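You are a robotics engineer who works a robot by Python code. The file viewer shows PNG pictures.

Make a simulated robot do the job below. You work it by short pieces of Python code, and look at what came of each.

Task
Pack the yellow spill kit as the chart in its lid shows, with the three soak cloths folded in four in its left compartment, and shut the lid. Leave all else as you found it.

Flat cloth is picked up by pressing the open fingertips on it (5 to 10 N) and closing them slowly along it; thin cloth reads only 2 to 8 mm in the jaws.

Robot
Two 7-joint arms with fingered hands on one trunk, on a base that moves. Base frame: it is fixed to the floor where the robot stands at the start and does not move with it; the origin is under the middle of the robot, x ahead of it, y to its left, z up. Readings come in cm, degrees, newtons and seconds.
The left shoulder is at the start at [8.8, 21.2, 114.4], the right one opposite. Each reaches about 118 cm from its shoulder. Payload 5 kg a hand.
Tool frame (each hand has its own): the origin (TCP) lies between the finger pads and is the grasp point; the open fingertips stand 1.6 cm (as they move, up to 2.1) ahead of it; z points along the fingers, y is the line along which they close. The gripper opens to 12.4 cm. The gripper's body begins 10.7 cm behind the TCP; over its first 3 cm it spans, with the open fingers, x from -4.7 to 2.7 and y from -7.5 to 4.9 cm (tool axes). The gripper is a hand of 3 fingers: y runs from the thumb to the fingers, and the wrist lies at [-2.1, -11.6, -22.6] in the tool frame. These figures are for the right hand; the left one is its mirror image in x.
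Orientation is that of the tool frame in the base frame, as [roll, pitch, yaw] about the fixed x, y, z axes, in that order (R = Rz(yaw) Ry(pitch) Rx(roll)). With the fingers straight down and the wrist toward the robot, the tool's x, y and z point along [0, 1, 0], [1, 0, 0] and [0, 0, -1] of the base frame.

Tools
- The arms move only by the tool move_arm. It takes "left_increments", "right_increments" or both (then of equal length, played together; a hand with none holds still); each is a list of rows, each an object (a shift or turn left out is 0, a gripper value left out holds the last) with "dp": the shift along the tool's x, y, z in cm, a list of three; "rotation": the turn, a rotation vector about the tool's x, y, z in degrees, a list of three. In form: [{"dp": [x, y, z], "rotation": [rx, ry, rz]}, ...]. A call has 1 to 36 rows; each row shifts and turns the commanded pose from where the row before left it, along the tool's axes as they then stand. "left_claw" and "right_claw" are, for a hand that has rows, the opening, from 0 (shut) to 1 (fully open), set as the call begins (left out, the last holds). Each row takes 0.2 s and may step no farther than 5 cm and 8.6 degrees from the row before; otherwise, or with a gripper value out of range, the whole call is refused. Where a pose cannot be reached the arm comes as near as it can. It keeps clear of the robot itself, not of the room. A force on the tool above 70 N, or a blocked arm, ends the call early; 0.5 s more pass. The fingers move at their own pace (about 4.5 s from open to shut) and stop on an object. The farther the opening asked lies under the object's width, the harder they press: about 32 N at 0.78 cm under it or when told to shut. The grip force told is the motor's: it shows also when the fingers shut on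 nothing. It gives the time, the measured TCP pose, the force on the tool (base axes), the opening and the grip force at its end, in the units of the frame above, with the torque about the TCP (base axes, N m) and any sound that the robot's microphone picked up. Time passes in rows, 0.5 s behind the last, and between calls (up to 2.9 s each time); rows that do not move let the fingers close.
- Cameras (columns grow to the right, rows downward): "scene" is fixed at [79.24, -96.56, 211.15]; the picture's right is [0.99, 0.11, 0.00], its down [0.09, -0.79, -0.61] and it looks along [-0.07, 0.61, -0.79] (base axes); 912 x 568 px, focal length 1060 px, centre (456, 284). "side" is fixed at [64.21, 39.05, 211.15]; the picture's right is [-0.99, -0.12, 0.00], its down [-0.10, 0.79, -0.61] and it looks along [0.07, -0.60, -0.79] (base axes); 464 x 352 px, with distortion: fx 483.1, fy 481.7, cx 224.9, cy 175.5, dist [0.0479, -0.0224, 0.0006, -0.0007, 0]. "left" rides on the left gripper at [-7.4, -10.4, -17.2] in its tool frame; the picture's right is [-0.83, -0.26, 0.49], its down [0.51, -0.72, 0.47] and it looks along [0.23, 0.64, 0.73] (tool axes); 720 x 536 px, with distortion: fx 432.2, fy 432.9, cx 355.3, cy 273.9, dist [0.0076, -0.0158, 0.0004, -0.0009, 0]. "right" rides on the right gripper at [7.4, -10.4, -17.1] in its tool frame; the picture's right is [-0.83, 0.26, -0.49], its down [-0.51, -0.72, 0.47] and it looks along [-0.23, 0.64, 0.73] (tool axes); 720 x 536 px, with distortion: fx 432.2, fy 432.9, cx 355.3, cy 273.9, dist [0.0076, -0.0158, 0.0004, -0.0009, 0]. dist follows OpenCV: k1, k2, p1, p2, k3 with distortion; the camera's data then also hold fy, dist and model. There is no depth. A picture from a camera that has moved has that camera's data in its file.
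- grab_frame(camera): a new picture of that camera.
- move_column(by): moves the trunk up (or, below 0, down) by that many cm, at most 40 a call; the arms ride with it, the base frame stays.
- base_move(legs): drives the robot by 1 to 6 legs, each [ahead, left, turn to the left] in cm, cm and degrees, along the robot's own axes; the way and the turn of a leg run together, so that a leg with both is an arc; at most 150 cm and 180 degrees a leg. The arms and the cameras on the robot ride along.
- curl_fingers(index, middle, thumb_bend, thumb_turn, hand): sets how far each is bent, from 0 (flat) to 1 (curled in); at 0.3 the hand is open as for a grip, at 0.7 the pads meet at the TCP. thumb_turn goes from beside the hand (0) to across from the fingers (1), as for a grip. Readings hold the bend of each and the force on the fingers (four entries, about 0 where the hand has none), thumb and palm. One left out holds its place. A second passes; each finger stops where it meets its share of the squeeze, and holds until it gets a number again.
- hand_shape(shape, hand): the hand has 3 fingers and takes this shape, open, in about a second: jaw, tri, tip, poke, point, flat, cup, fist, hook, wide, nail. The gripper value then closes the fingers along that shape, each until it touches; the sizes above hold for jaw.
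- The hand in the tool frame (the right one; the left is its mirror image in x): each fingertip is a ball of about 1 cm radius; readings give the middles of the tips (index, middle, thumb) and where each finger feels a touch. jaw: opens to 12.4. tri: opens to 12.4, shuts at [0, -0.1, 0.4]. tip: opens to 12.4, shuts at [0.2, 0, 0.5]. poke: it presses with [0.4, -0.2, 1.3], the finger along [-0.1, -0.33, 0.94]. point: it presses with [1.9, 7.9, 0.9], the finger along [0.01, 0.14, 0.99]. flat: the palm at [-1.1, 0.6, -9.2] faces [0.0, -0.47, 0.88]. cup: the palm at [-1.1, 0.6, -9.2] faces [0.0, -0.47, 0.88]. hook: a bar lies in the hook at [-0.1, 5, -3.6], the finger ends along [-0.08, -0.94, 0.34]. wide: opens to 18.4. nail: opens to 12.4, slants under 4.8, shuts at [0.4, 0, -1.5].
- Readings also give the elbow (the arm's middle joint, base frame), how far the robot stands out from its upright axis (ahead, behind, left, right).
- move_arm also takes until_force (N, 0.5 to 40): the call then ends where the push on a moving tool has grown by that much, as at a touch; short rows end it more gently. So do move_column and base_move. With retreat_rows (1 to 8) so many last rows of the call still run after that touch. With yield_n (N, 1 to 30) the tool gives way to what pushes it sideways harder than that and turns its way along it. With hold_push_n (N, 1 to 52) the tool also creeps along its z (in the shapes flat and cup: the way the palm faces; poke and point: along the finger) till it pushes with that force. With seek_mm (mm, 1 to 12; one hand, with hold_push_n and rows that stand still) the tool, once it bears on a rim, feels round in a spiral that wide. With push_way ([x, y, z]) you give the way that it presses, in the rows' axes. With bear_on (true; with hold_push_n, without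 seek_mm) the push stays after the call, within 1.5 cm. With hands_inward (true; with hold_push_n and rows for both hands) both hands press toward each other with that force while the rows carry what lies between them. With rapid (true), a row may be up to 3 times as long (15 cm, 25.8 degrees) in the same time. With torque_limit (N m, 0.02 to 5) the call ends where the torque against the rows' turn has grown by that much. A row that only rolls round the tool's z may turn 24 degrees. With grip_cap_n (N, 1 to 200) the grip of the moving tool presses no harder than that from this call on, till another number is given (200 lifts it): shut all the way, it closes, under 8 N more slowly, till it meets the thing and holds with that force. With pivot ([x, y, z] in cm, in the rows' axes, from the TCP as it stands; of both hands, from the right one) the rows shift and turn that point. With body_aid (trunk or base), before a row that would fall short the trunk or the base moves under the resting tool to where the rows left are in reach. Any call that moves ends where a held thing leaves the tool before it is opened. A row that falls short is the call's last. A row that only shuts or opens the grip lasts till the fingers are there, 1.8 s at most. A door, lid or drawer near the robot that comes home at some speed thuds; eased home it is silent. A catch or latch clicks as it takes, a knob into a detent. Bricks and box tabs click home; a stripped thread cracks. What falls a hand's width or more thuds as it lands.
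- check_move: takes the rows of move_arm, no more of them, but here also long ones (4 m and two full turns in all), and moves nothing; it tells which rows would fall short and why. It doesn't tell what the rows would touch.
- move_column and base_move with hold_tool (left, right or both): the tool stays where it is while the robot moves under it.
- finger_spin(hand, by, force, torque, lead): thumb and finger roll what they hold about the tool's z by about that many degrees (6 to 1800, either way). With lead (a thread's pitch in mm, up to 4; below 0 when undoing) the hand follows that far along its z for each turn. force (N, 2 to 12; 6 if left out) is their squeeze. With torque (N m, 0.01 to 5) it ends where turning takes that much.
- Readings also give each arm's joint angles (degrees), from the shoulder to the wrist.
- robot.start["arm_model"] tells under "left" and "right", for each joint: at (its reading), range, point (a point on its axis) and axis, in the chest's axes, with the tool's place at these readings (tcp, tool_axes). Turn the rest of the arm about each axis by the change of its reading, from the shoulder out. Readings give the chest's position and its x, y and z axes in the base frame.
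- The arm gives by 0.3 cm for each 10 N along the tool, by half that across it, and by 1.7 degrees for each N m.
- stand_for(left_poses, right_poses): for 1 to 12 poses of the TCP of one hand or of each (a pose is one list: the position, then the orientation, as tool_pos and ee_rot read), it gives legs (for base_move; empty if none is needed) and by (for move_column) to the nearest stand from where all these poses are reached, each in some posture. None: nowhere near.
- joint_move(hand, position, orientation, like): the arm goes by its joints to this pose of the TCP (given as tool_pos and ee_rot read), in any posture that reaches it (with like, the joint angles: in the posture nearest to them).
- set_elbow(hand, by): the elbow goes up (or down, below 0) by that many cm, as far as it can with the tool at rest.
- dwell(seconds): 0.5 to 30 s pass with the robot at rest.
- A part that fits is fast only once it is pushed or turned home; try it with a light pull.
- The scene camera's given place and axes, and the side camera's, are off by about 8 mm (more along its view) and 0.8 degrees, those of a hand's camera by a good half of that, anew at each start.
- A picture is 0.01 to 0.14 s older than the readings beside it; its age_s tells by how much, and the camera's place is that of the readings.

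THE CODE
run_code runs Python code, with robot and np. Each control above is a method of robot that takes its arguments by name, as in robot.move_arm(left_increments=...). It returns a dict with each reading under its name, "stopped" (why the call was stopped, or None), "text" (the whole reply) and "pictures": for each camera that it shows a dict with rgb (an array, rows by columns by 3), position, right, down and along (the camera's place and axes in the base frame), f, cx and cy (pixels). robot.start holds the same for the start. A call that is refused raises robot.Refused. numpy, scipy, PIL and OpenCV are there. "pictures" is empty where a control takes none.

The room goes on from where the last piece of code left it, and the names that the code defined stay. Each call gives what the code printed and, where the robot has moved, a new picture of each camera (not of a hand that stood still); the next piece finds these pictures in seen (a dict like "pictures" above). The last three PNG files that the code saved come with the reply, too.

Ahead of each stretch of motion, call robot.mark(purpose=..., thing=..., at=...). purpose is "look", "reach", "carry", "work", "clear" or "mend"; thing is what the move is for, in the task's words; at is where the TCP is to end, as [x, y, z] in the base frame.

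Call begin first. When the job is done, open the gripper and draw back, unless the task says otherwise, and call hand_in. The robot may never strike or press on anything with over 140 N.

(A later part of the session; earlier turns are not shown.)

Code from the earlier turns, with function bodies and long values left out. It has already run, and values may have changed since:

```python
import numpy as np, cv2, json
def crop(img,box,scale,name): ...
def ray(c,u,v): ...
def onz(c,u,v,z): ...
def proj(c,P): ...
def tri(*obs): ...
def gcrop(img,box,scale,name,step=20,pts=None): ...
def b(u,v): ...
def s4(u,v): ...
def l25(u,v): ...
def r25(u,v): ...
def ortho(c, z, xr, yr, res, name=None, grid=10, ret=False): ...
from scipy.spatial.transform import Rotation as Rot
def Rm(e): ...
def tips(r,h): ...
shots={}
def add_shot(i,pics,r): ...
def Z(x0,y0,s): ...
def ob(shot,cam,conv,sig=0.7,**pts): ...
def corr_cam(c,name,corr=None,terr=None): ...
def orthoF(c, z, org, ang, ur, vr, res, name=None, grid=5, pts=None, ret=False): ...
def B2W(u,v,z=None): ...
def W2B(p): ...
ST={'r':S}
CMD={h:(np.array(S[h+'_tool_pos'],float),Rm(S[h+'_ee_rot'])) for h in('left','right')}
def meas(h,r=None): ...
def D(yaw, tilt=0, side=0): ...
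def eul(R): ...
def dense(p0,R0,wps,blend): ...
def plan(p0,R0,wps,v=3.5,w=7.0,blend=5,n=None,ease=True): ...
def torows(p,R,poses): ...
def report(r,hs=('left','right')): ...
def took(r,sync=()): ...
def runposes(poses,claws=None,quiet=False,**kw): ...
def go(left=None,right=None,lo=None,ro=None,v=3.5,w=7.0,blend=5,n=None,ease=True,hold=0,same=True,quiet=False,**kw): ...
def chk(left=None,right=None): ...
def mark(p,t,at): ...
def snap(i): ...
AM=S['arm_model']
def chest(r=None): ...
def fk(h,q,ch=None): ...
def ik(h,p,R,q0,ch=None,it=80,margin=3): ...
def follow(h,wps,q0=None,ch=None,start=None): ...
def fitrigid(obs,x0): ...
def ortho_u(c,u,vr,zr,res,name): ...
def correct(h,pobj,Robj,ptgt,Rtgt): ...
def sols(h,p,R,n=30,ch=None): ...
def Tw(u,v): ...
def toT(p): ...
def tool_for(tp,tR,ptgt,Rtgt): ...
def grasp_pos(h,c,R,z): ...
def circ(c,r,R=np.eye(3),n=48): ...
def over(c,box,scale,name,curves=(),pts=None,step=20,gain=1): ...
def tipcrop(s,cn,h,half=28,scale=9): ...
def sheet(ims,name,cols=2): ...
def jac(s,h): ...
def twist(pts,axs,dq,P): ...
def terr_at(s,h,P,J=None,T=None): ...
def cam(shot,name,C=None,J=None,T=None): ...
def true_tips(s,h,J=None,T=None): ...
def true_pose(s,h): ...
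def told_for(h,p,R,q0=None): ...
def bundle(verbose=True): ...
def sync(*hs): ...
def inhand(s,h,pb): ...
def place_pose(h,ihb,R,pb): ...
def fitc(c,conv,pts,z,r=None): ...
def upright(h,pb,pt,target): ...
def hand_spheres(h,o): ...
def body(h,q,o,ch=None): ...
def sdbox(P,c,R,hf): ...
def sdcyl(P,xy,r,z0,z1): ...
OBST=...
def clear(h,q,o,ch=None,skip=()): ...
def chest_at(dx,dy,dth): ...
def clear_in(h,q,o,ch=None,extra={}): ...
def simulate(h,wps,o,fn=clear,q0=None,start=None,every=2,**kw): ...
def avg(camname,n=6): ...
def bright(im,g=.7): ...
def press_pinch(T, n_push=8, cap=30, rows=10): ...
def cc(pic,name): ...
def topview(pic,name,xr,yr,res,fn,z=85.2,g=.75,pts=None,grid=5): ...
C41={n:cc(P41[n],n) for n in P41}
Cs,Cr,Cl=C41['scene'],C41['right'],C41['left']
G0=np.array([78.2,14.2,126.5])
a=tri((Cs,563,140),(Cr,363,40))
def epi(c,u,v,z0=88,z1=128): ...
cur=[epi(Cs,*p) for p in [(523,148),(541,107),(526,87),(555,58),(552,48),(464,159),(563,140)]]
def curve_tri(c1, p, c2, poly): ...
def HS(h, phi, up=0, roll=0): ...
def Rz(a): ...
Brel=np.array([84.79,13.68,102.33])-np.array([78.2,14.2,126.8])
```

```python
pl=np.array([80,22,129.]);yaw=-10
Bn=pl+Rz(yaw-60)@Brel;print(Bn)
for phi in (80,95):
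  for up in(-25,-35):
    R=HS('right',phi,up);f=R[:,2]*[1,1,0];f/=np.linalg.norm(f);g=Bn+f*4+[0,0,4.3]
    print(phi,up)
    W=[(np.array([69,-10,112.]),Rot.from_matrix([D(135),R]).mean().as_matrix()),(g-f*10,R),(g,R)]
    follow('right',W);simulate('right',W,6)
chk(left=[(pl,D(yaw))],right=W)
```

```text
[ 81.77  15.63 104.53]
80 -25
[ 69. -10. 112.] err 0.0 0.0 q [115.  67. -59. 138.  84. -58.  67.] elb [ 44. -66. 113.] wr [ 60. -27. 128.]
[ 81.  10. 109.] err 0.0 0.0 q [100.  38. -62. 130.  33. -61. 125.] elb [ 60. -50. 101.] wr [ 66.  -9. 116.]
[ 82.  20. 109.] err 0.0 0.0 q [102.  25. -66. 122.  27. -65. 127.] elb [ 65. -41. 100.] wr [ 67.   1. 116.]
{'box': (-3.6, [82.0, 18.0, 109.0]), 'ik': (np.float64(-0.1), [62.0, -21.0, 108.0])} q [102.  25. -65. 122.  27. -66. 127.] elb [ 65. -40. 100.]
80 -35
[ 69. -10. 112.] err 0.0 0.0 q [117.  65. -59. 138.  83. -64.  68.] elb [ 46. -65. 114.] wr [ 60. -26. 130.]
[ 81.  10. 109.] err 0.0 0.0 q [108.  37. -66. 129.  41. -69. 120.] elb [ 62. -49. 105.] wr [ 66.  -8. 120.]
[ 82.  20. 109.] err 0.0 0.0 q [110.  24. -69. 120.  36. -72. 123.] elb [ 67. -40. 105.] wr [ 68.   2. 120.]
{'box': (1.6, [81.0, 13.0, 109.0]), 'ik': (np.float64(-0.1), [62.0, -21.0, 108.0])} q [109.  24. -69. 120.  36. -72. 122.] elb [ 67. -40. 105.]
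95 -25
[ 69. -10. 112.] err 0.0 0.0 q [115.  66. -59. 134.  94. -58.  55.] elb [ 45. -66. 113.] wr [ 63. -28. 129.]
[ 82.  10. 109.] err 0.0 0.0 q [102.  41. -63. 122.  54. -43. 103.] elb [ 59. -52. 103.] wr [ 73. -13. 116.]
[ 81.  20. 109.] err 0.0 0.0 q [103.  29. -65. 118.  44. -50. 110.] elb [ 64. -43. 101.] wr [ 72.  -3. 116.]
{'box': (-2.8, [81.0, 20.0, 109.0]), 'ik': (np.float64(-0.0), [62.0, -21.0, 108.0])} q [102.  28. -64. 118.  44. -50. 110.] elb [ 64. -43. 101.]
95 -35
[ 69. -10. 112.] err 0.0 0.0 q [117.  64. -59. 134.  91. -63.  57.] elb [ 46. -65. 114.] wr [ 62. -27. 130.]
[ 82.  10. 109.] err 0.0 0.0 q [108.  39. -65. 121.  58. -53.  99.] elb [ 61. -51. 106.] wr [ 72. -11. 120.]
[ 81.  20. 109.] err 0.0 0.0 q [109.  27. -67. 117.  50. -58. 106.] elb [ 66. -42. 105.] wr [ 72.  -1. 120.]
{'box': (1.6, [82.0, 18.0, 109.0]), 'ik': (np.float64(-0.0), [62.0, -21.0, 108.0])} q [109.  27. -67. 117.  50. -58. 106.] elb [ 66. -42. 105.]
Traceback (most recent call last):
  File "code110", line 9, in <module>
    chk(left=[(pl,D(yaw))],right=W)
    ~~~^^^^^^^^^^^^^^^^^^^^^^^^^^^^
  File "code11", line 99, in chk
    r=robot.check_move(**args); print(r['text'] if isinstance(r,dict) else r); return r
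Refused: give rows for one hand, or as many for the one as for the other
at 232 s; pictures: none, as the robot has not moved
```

```python
print([k for k in robot.start.keys()]);print({k:(list(v.keys()) if isinstance(v,dict) else v) for k,v in robot.start['arm_model'].items()})
r=chk(right=W);print({k:v for k,v in r.items() if k!='text'})
print([ (i,np.round(shots[i]['r']['chest position'],1).tolist(),np.round(shots[i]['r']['left_elbow'],0).tolist(),np.round(shots[i]['r']['right_elbow'],0).tolist(),np.round(shots[i]['r']['right_tool_pos'],0).tolist()) for i in sorted(shots)][::3])
```

```text
['stopped', 'text', 'clock', 'left_tool_pos', 'left_ee_rot', 'left_ft_force', 'left_torque', 'left_opening', 'left_finger_force', 'left_shape', 'left_bend', 'left_finger forces', 'left_fingertips', 'left_joint angles', 'left_elbow', 'right_tool_pos', 'right_ee_rot', 'right_ft_force', 'right_torque', 'right_opening', 'right_finger_force', 'right_shape', 'right_bend', 'right_finger forces', 'right_fingertips', 'right_joint angles', 'right_elbow', 'trunk travel left (down, up)', 'robot x, y, heading', 'stands out', 'chest position', 'chest axes', 'pictures', 'arm_model']
{'left': ['at', 'range', 'point', 'axis', 'slides', 'tcp', 'tool_axes'], 'right': ['at', 'range', 'point', 'axis', 'slides', 'tcp', 'tool_axes']}
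every row is in reach
right fingertips at the last pose, as now bent (base frame): [[84.2, 20.7, 109.1], [84.4, 19.3, 107.1], [78.6, 19.7, 108.5]]
{'stopped': None, 'every row is in reach': '', 'right fingertips at the last pose, as now bent (base frame)': [[84.2, 20.7, 109.1], [84.4, 19.3, 107.1], [78.6, 19.7, 108.5]], 'pictures': {}}
[(0, [7.2, 0.0, 115.5], [52.0, 36.0, 129.0], [11.0, -69.0, 118.0], [55.0, -57.0, 124.0]), (3, [7.2, 0.0, 115.6], [54.0, 8.0, 121.0], [11.0, -69.0, 118.0], [55.0, -57.0, 124.0]), (6, [7.2, -0.0, 115.6], [27.0, 65.0, 121.0], [57.0, -22.0, 112.0], [75.0, 23.0, 101.0]), (9, [7.2, 0.0, 115.5], [27.0, 65.0, 121.0], [37.0, -60.0, 110.0], [75.0, -52.0, 105.0]), (12, [7.2, -0.0, 115.6], [27.0, 65.0, 121.0], [44.0, -52.0, 102.0], [76.0, -8.0, 93.0]), (15, [7.1, -0.0, 115.6], [27.0, 65.0, 121.0], [47.0, -48.0, 103.0], [64.0, -3.0, 93.0]), (18, [7.2, -0.0, 115.6], [27.0, 65.0, 121.0], [55.0, -7.0, 113.0], [82.0, 41.0, 92.0]), (21, [21.0, -2.0, 115.4], [55.0, 54.0, 121.0], [28.0, -71.0, 116.0], [80.0, -72.0, 110.0]), (24, [21.0, -2.1, 115.3], [69.0, 6.0, 118.0], [28.0, -71.0, 115.0], [80.0, -72.0, 110.0]), (27, [20.9, -2.1, 115.5], [58.0, 52.0, 115.0], [28.0, -71.0, 116.0], [80.0, -72.0, 110.0]), (30, [21.0, -2.1, 115.4], [65.0, 42.0, 111.0], [28.0, -71.0, 116.0], [80.0, -72.0, 110.0]), (33, [21.0, -2.1, 115.4], [17.0, 67.0, 111.0], [28.0, -71.0, 116.0], [80.0, -72.0, 110.0]), (36, [20.9, -2.1, 115.6], [30.0, 67.0, 115.0], [28.0, -71.0, 116.0], [80.0, -72.0, 110.0]), (39, [20.9, -2.1, 115.7], [31.0, 66.0, 116.0], [28.0, -71.0, 116.0], [80.0, -72.0, 110.0])]
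at 235 s; pictures: scene, side
```

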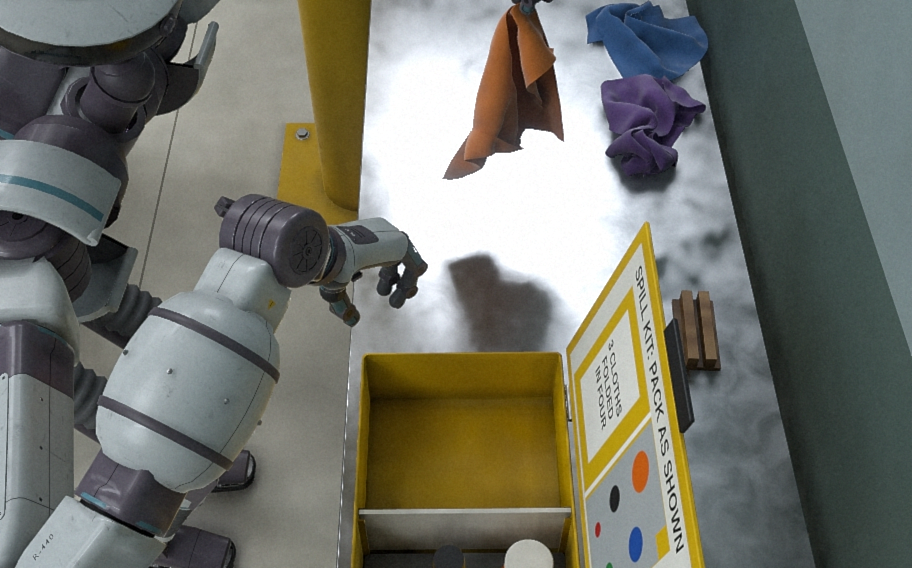

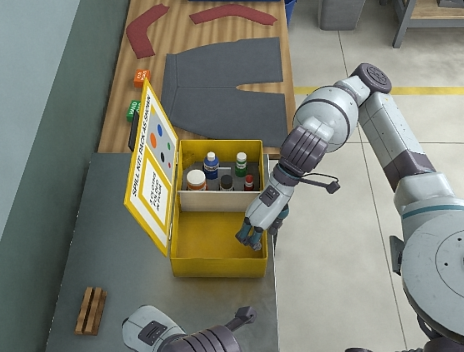

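```python
mark('carry','orange soak cloth',[78,14,139])
r=took(robot.move_column(by=12),sync=('left','right'));print(r['text'])
print(fk('right',r['right_joint angles'])[2].round(1))
```

```text
clock: 237.6
left_tool_pos: [78.37, 14.2, 138.67]
left_ee_rot: [-180.0, 0.6, 60.1]
left_ft_force: [0.1, 0.0, -0.5]
left_torque: [-0.04, -0.02, -0.01]
left_opening: 0.0
left_finger_force: 30.0
left_shape: jaw
left_bend: [0.68, 0.74, 0.7, 1.0]
left_finger forces: [0.1, 0.0, 0.1, 0.1, 0.0, 0.1]
left_fingertips: [[-1.02, 0.62, 0.65], [1.51, -0.43, -0.02], [0.08, -1.13, 0.38]]
left_joint angles: [118.1, 45.5, -47.0, 107.8, 86.6, -100.8, 30.4]
left_elbow: [55.71, 51.28, 131.0]
right_tool_pos: [62.12, -21.99, 119.9]
right_ee_rot: [-180.0, 0.0, 135.1]
right_ft_force: [0.0, -0.4, 0.2]
right_torque: [0.06, 0.02, -0.01]
right_opening: 3.53
right_finger_force: 0.0
right_shape: jaw
right_bend: [0.59, 0.58, 0.59, 1.0]
right_finger forces: [0.0, 0.0, 0.0, 0.0, 0.0, 0.0]
right_fingertips: [[0.93, 2.76, 0.55], [-1.59, 2.75, 0.49], [-0.06, -2.93, 0.43]]
right_joint angles: [88.8, 67.5, -33.0, 138.6, 93.8, -84.5, 22.6]
right_elbow: [39.59, -66.71, 120.41]
trunk travel left (down, up): [-45.8, 10.6]
robot x, y, heading: [13.62, -2.07, -0.2]
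stands out: [70.0, 26.0, 63.0, 74.0]
chest position: [18.66, -2.05, 127.36]
chest axes: [[0.9066, -0.0018, -0.4219], [0.002, 1.0, -0.0001], [0.4219, -0.0008, 0.9066]]
[[ 20.4 -14.9 126.5]
 [ 20.4 -23.2 126.5]
 [ 25.3 -36.5 124.1]
 [ 39.7 -66.7 120.4]
 [ 46.8 -56.6 128.1]
 [ 55.4 -31.7 142.5]
 [ 57.8 -29.3 138.1]]
at 238 s; pictures: scene, right, left, side
```

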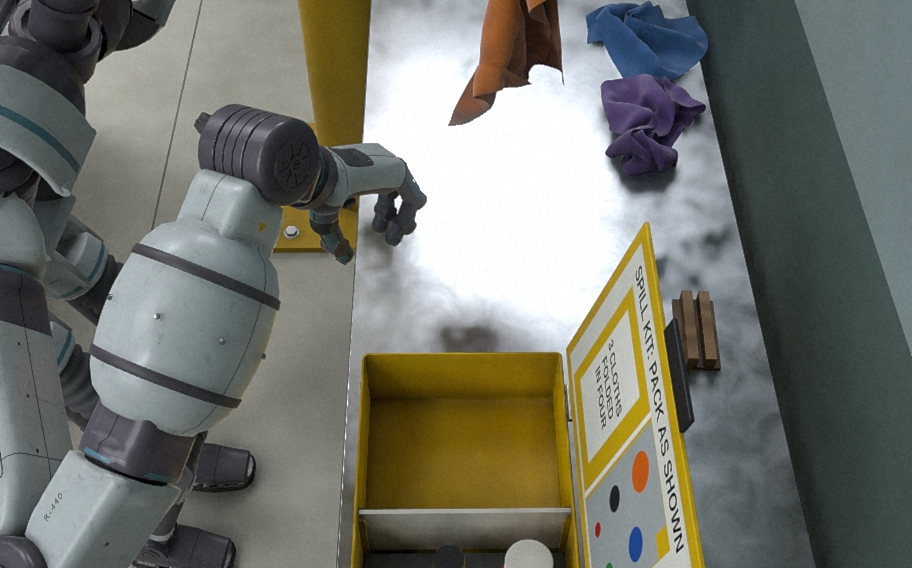

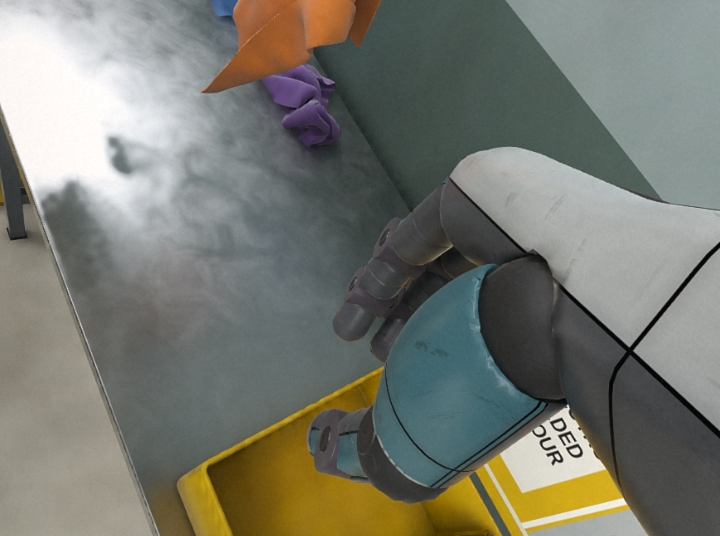

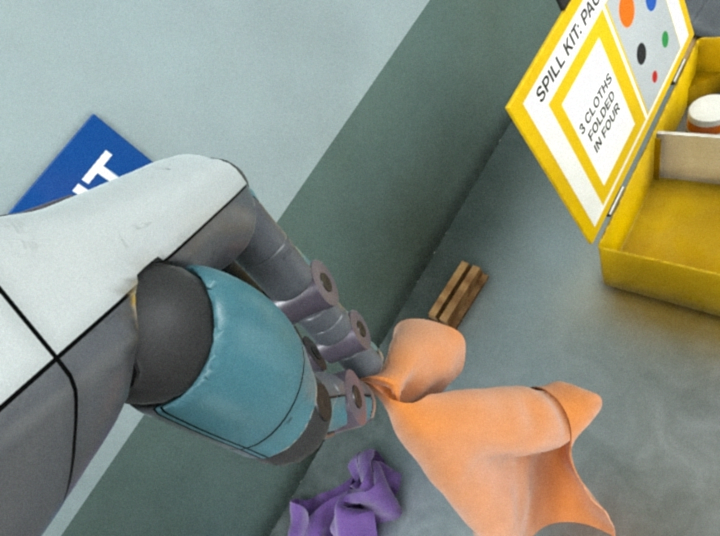

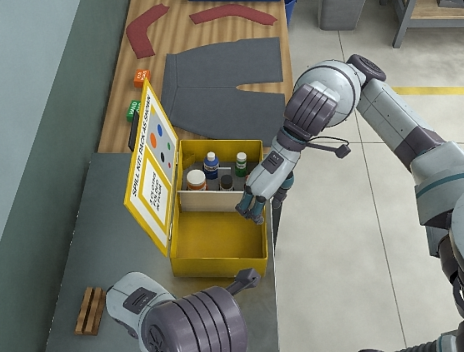

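```python
for pl,yaw in [((80,20,133),-5),((78,20,133),-5),((78,20,131),0),((78,20,134),5)]:
    pl=np.array(pl,float);follow('left',[(pl,D(yaw))])
pl=np.array([78,21,133.]);yaw=-5
Bn=pl+Rz(yaw-60)@Brel;print(Bn)
for phi,up in((85,-25),(85,-32)):
    R=HS('right',phi,up);f=R[:,2]*[1,1,0];f/=np.linalg.norm(f);g=Bn+f*4+[0,0,4.3]
    W=[(g-f*12,R),(g,R)]
    follow('right',W);simulate('right',W,6)
```

```text
[ 80.  20. 133.] err 0.0 0.0 q [ 108.   43.  -40.   90.  113. -108.  -36.] elb [ 57.  50. 125.] wr [ 83.  31. 156.]
[ 78.  20. 133.] err 0.0 0.0 q [ 107.   44.  -39.   93.  114. -108.  -34.] elb [ 57.  51. 124.] wr [ 81.  31. 156.]
[ 78.  20. 131.] err 0.0 0.0 q [ 105.   46.  -39.   97.  112. -104.  -31.] elb [ 55.  52. 123.] wr [ 80.  32. 154.]
[ 78.  20. 134.] err 0.0 0.0 q [ 108.   46.  -39.   96.  111. -104.  -26.] elb [ 56.  52. 125.] wr [ 79.  32. 157.]
[ 80.31  14.81 108.53]
[ 80.   7. 113.] err 0.0 0.0 q [ 65.  32. -40. 128.  37. -59.  96.] elb [ 49. -47.  96.] wr [ 66. -13. 120.]
[ 81.  19. 113.] err 0.0 0.0 q [ 69.  18. -47. 120.  26. -64.  99.] elb [ 54. -35.  95.] wr [ 67.  -1. 120.]
{'box': (0.2, [81.0, 19.0, 113.0]), 'table': (3.7, [81.0, 19.0, 113.0]), 'ik': (np.float64(-0.0), [63.0, -21.0, 120.0])} q [ 69.  17. -47. 120.  26. -64.  99.] elb [ 54. -35.  95.]
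[ 80.   7. 113.] err 0.0 0.0 q [ 70.  32. -43. 127.  39. -66.  95.] elb [ 52. -47.  99.] wr [ 66. -12. 123.]
[ 81.  19. 113.] err 0.0 0.0 q [ 74.  18. -50. 120.  29. -70.  99.] elb [ 57. -36.  98.] wr [ 67.  -0. 123.]
{'box': (-2.1, [81.0, 19.0, 113.0]), 'ik': (np.float64(-0.0), [63.0, -21.0, 120.0])} q [ 74.  18. -50. 120.  29. -70.  99.] elb [ 57. -35.  98.]
at 238 s; pictures: none, as the robot has not moved
```

```python
mark('carry','orange soak cloth',[79,19,133])
r=go(left=[(np.array([79,19,133.]),D(-3))],w=6,hold=3)
print(r['left_fingertips'],r['left_finger_force'])
snap(41)
gcrop(bright(seen['scene']['rgb'],.7),(440,0,620,150),6,'a.png',step=10)
gcrop(bright(seen['right']['rgb'],.8),(150,0,450,200),4,'b.png',step=10)
```

```text
left pos [ 78.88  19.02 133.14] rot [-179.8   -0.3   -2.7] F [ 0.  -0.2 -0.3] T [ 0.03  0.02 -0.03] open 0.0 grip 29.8 elb [ 56.  51. 126.] q [ 110.   45.  -43.   93.  114. -104.  -34.]
  | left joints allow a turn about the tool's z of: [110.0, -230.0]
[[-0.97, 0.66, 0.56], [1.55, -0.43, 0.09], [0.12, -0.96, 0.42]] 29.8
at 241 s; pictures: scene, left, side, a.png, b.png
```

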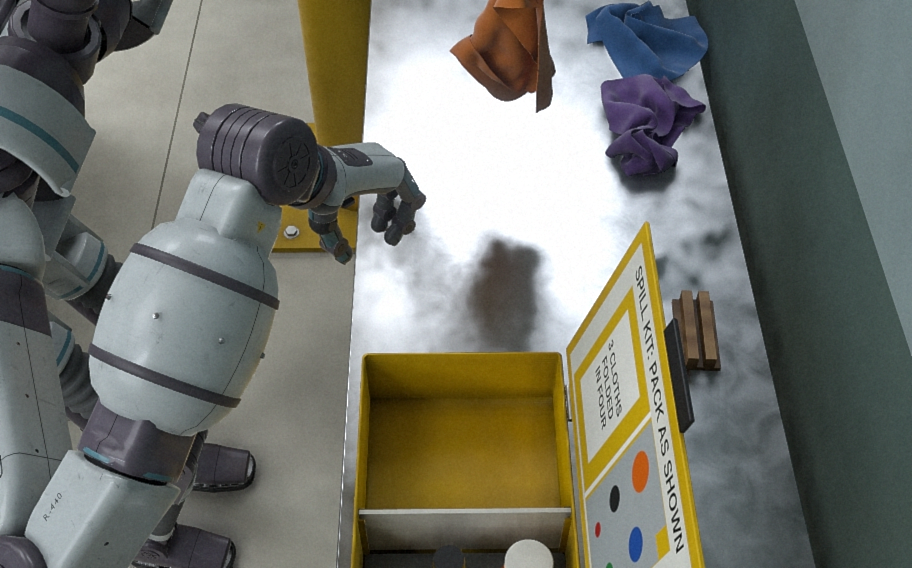

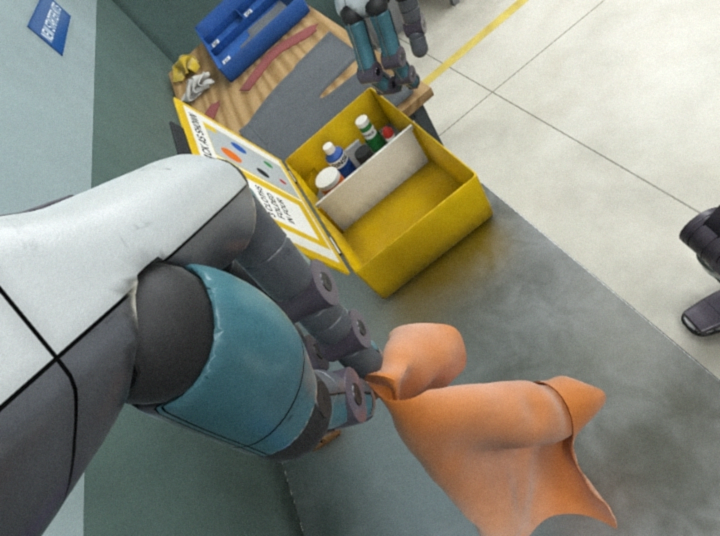

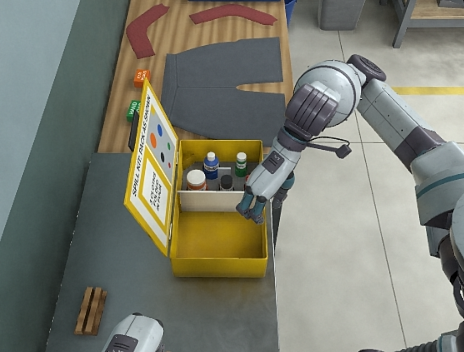

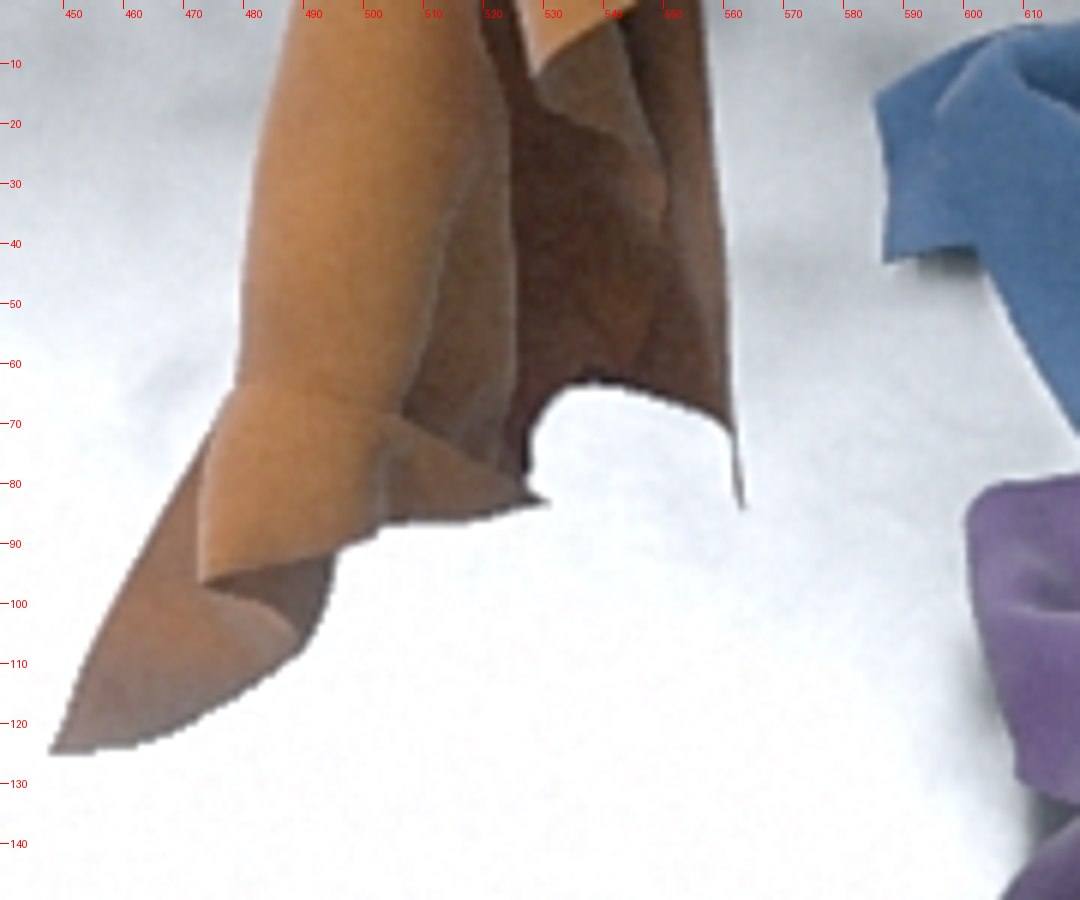

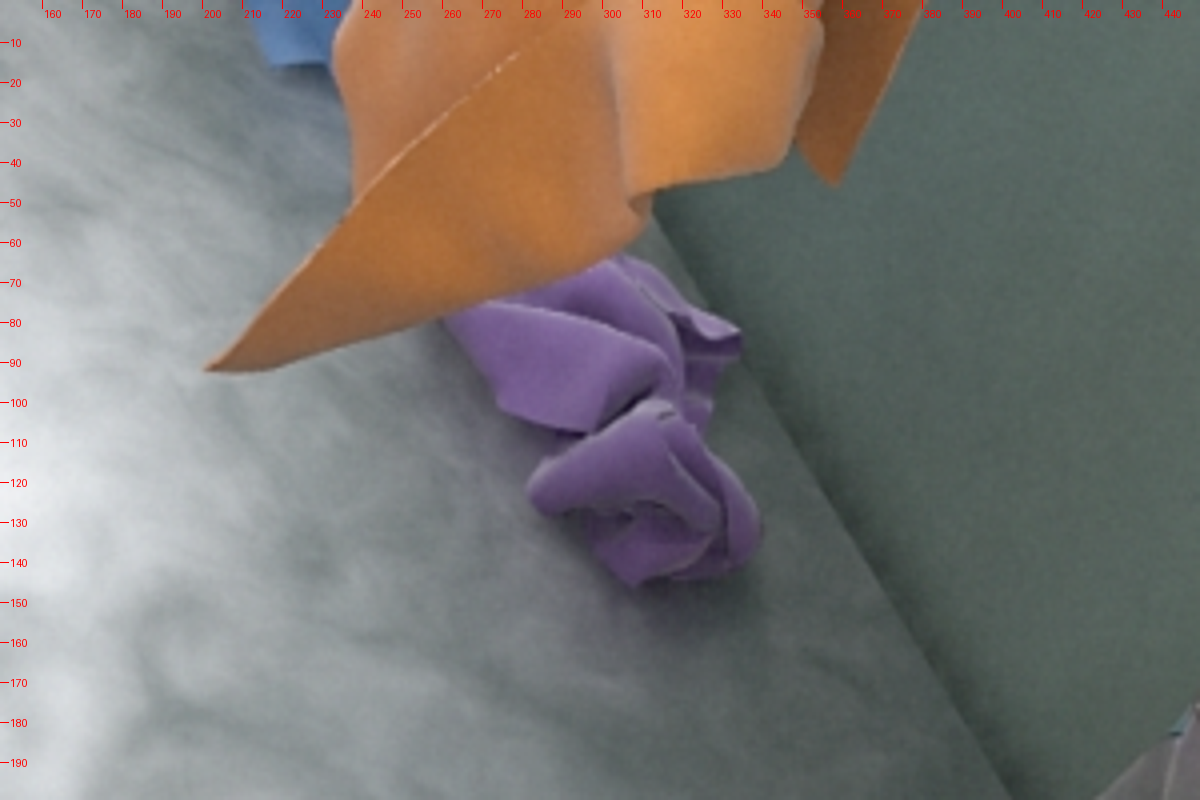

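```python
shots.pop(41,None)
def fresh(names=('scene','right','left'),n=3):
    return {nm:cc(avg(nm,n),nm) for nm in names}
F=fresh()
gcrop(bright(F['scene']['rgb'],.7),(440,0,600,130),7,'a.png',step=10)
gcrop(bright(F['right']['rgb'],.8),(150,0,450,150),4,'b.png',step=10)
```

```text
at 243 s; pictures: a.png, b.png
```

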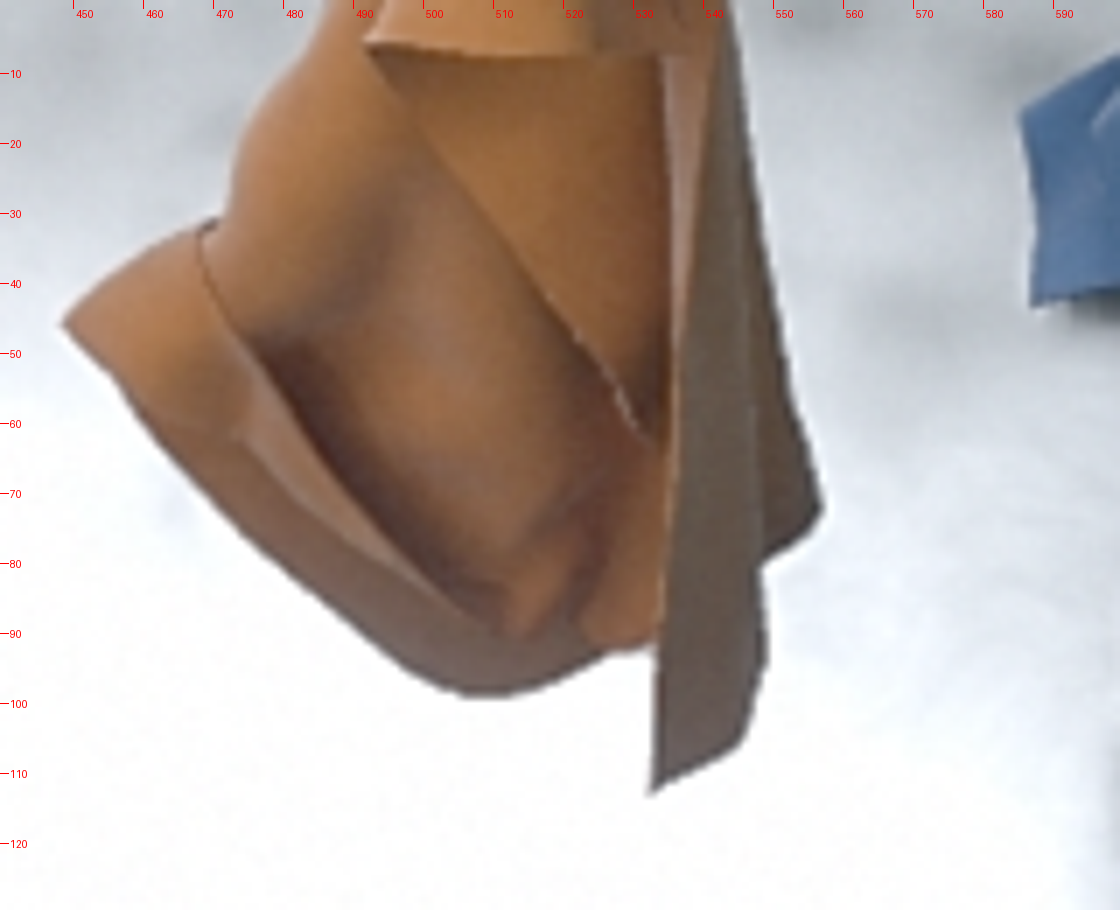

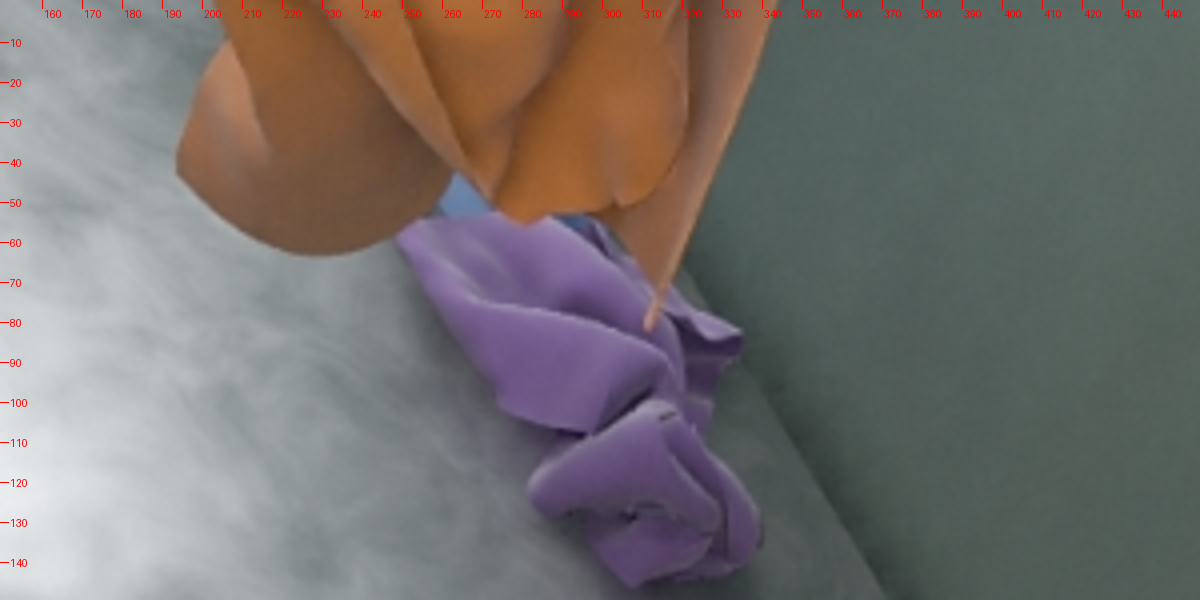

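```python
Cs,Cr=F['scene'],F['right']
Bp=tri((Cs,532.5,113),(Cr,311.5,82));print(Bp)
print([curve_tri(Cr,p,Cs,[(532.5,113),(535,65),(538,30),(542,0)]) for p in [(320,58),(331,30),(341,2)]])
print([curve_tri(Cr,p,Cs,[(545.5,105),(549,93),(548,80),(556,73)]) for p in [(309,66),(301,54)]])
Bn=Bp[0]
def ik_elb(h,p,R,q0,zt,it=60):
    # posture whose elbow height is near zt
    q,e,pts=ik(h,p,R,q0,it=200)
    for _ in range(it):
        P,Q,pts,axs=fk(h,q)
        J=np.concatenate([np.cross(axs,P-pts).T,30*axs.T]);nv=np.linalg.svd(J)[2][-1]
        dz=(fk(h,q+nv)[2][3][2]-pts[3][2]);err=zt-pts[3][2]
        if abs(err)<.2 or abs(dz)<1e-3: break
        q,e,pts=ik(h,p,R,q+nv*np.clip(err/dz,-4,4),it=40)
    return q,e,pts
def simj(h,q1,o,q0=None):
    q0=np.array(q0 if q0 is not None else ST['r'][h+'_joint angles'],float);worst={}
    for t in np.linspace(0,1,11):
        q=q0+(q1-q0)*t;P=fk(h,q)[0];cl=clear(h,q,o)
        print(P.round(0),end=' ')
        for k,v in cl.items():
            if v<worst.get(k,(99,))[0]: worst[k]=(v,round(t,1))
    print();print(worst)
R=HS('right',70,-22);f=R[:,2]*[1,1,0];f/=np.linalg.norm(f);g=Bn+f*4+[0,0,4.3]
pre=g-f*13
q0=follow('right',[(pre,R)])
q1,e,pts=ik_elb('right',pre,R,q0,116);print(q1.round(0),e,pts[3].round(0),pts[5].round(0))
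simj('right',q1,3.5)
follow('right',[(g,R)],q0=q1,start=(pre,R));simulate('right',[(g,R)],6,q0=q1,start=(pre,R))
```

```text
(array([ 80.05,  12.18, 108.68]), [0.11, 0.11])
[(array([ 79.97,  12.65, 111.46]), 0.04), (array([ 79.9 ,  13.04, 114.59]), 0.0), (array([ 79.87,  13.64, 117.36]), 0.03)]
[(array([ 81.93,  16.11, 107.65]), 0.01), (array([ 82.16,  18.78, 107.12]), 0.0)]
[ 77.   4. 113.] err 0.0 0.0 q [ 59.  31. -40. 137.  17. -69. 112.] elb [ 46. -46.  93.] wr [ 59. -13. 119.]
[ 96.  48. -81. 137.  11. -60. 149.] 0.018579281309059247 [ 53. -57. 116.] [ 59. -13. 119.]
[ 62. -22. 120.] [ 65. -20. 118.] [ 68. -17. 117.] [ 70. -15. 116.] [ 72. -12. 115.] [ 74. -10. 114.] [ 76.  -7. 114.] [ 77.  -4. 113.] [ 78.  -2. 113.] [ 78.   1. 113.] [ 77.   4. 113.] 
{'lid': (12.2, np.float64(0.6)), 'handle': (23.2, np.float64(0.5)), 'box': (15.0, np.float64(1.0)), 'wall': (33.7, np.float64(0.8)), 'table': (25.0, np.float64(1.0)), 'stand': (30.8, np.float64(0.9)), 'post': (86.0, np.float64(1.0))}
[ 81.  16. 113.] err 0.0 0.0 q [ 98.  30. -82. 125.  10. -66. 149.] elb [ 62. -44. 114.] wr [ 63.  -0. 119.]
{'ik': (np.float64(-0.0), [77.0, 5.0, 113.0])} q [ 98.  30. -82. 125.  10. -66. 149.] elb [ 62. -44. 114.]
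at 243 s; pictures: none, as the robot has not moved
```

```python
R=HS('right',76,-20);f=R[:,2]*[1,1,0];f/=np.linalg.norm(f)
g=np.array([81.4,16.2,112.3]);pre=g-f*12+[0,0,.7]
q1,e,pts=ik_elb('right',pre,R,q1,115);print(q1.round(0),pts[3])
mark('reach','orange soak cloth corner',g.tolist())
r=took(robot.joint_move(hand='right',position=pre.tolist(),orientation=list(map(float,eul(R))),like=q1.tolist()),sync=('right',))
report(r,['right']);print(r['left_fingertips'],r['left_finger_force'])
CMD['right']=(pre,R) if np.linalg.norm(meas('right',r)[0]-pre)<.3 else meas('right',r)
F=fresh()
gcrop(bright(F['scene']['rgb'],.7),(420,0,620,190),5,'a.png',step=10)
gcrop(bright(F['right']['rgb'],.8),(0,0,720,536),2,'b.png',step=20)
```

```text
[ 94.  49. -79. 133.  14. -49. 145.] [ 52.41 -57.02 115.1 ]
right pos [ 78.48   4.55 113.04] rot [179.7 -70.1  76.4] F [-3.1 -0.9 -0.3] T [ 0.07 -0.13 -0.32] open 3.53 grip 0.1 elb [ 54. -57. 120.] q [104.  50. -90. 133.  10. -48. 155.]
[[-0.97, 0.66, 0.56], [1.55, -0.43, 0.09], [0.12, -0.96, 0.42]] 29.8
at 246 s; pictures: scene, right, side, a.png, b.png
```

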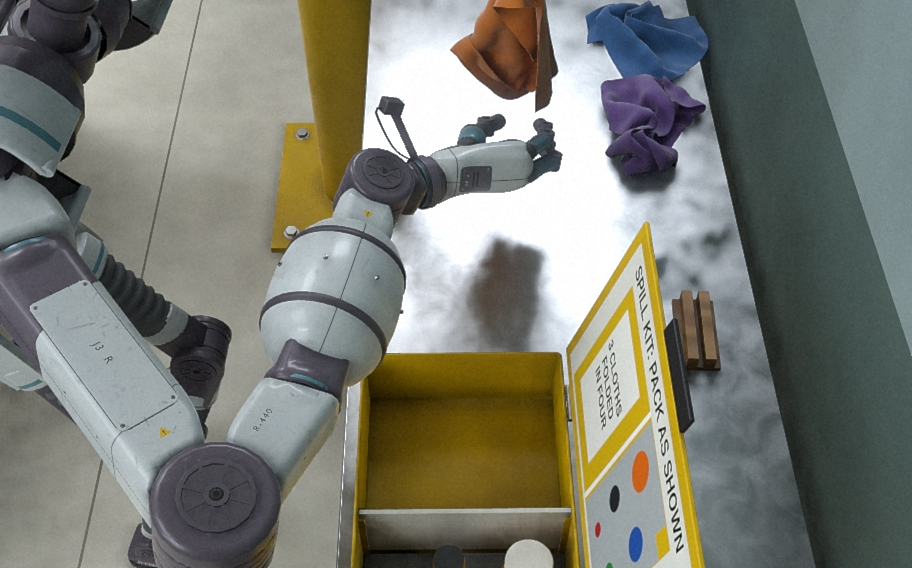

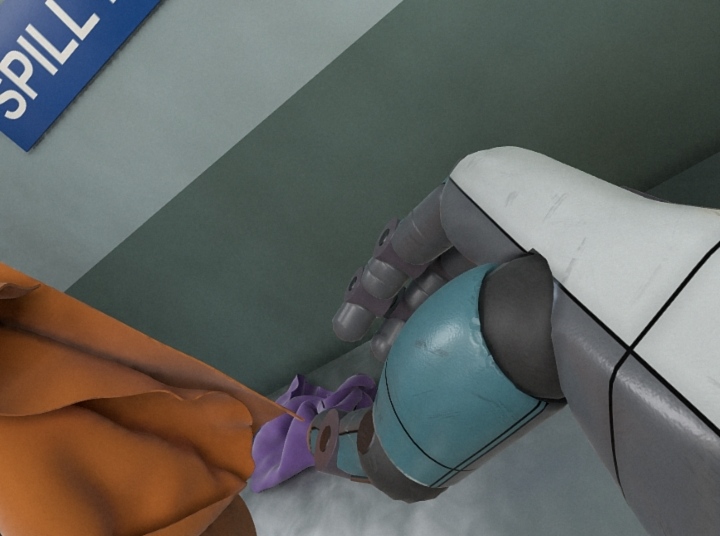

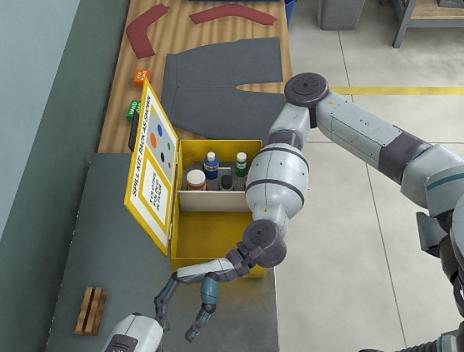

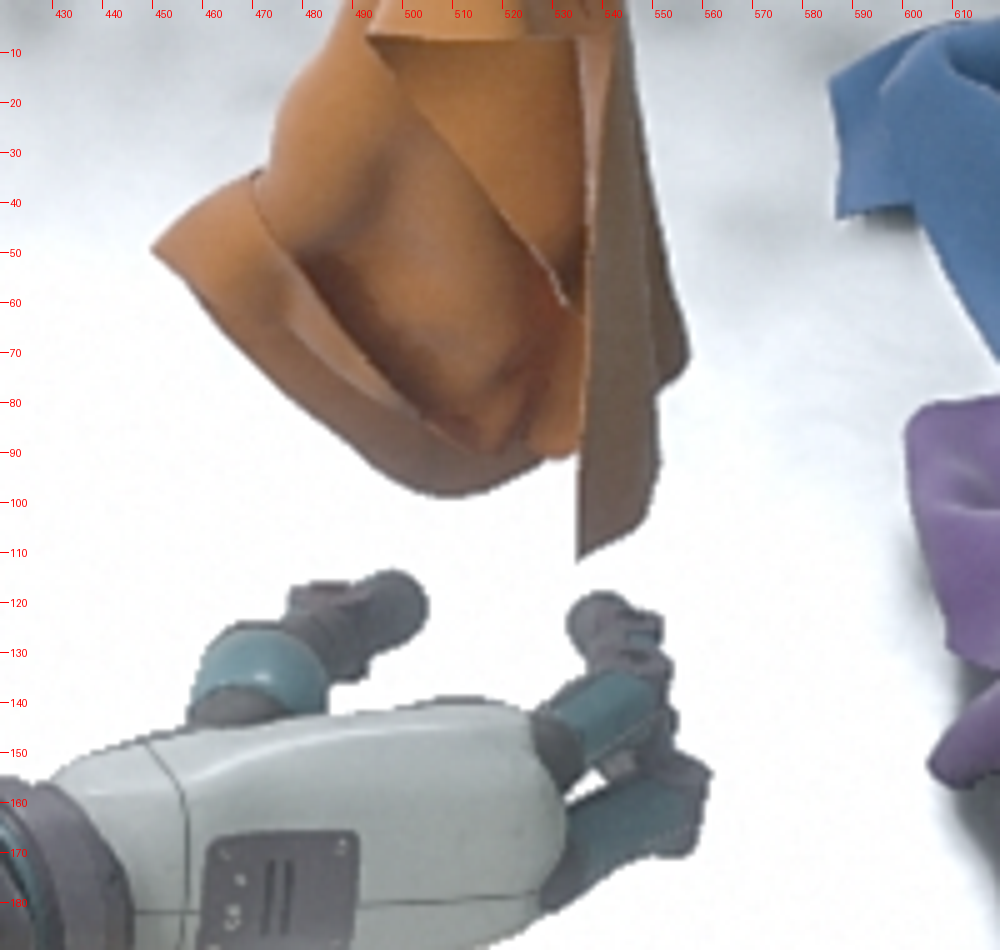

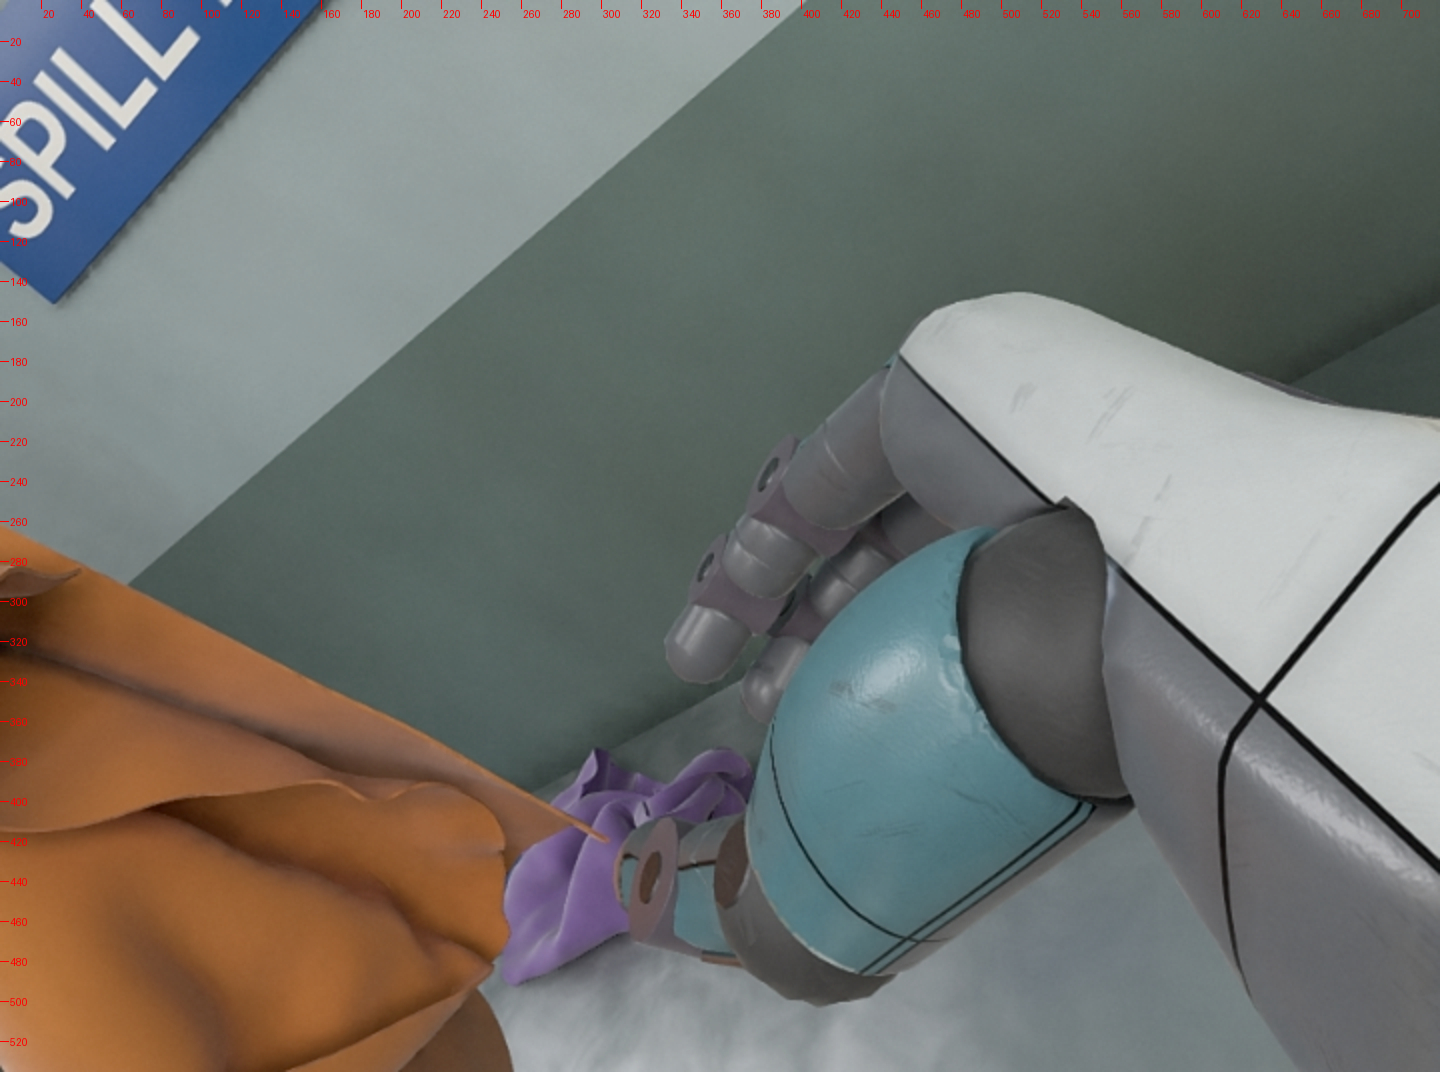

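```python
Cs,Cr=F['scene'],F['right']
print('B',tri((Cs,535,112),(Cr,303,420)),'O5',tri((Cs,533,61),(Cr,39,285)))
print([curve_tri(Cr,p,Cs,[(535,112),(537,65),(539,30),(543,0)]) for p in [(240,381),(160,338),(80,301)]])
for p in [(160,390),(220,391),(250,415),(252,470)]:
    o,d=ray(Cr,*p);print(p,[(o+d*(x-o[0])/d[0]).round(1).tolist() for x in(78,80,82)])
print(tips(ST['r'],'right'))
print(told_for('right',g,R)[0]-g)
```

```text
B (array([ 80.36,  12.27, 109.09]), [0.09, 0.09]) O5 (array([ 77.86,   8.46, 123.63]), [2.46, 2.46])
[(array([ 80.2 ,  12.64, 114.18]), 0.01), (array([ 80.06,  13.39, 119.1 ]), 0.01), (array([ 80.07,  14.6 , 123.02]), 0.02)]
(160, 390) [[78.0, 14.0, 117.6], [80.0, 17.2, 116.3], [82.0, 20.5, 115.0]]
(220, 391) [[78.0, 11.3, 115.9], [80.0, 14.1, 114.3], [82.0, 16.9, 112.7]]
(250, 415) [[78.0, 11.5, 113.6], [80.0, 14.4, 111.6], [82.0, 17.2, 109.7]]
(252, 470) [[78.0, 15.9, 109.3], [80.0, 19.5, 106.6], [82.0, 23.1, 103.9]]
[[ 81.36   4.7  113.73]
 [ 81.13   3.81 111.38]
 [ 75.73   5.63 112.83]]
[ 0.15 -0.3  -0.02]
at 246 s; pictures: none, as the robot has not moved
```

```python
gcrop(bright(Cr['rgb'],.65),(0,250,340,536),4,'a.png',step=20)
edge=[(0,414),(40,411),(80,401),(120,393),(155,389),(172,394),(187,399),(200,394),(222,391),(240,400),(250,417),(250,440),(254,468),(247,480)]
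for p in [(500,20),(515,40),(526,52),(533,61),(535,90),(530,92),(524,90)]: print(p,curve_tri(Cs,p,Cr,edge))
```

```text
(500, 20) (array([ 74.81,  15.47, 121.84]), 0.01)
(515, 40) (array([ 76.95,  14.72, 119.3 ]), 0.01)
(526, 52) (array([ 78.52,  14.88, 117.26]), 0.0)
(533, 61) (array([ 79.54,  15.64, 115.15]), 0.01)
(535, 90) (array([ 80.17,  19.31, 106.67]), 0.0)
(530, 92) (array([ 79.45,  17.96, 107.57]), 0.09)
(524, 90) (array([ 78.61,  15.27, 110.16]), 0.0)
at 246 s; pictures: a.png
```

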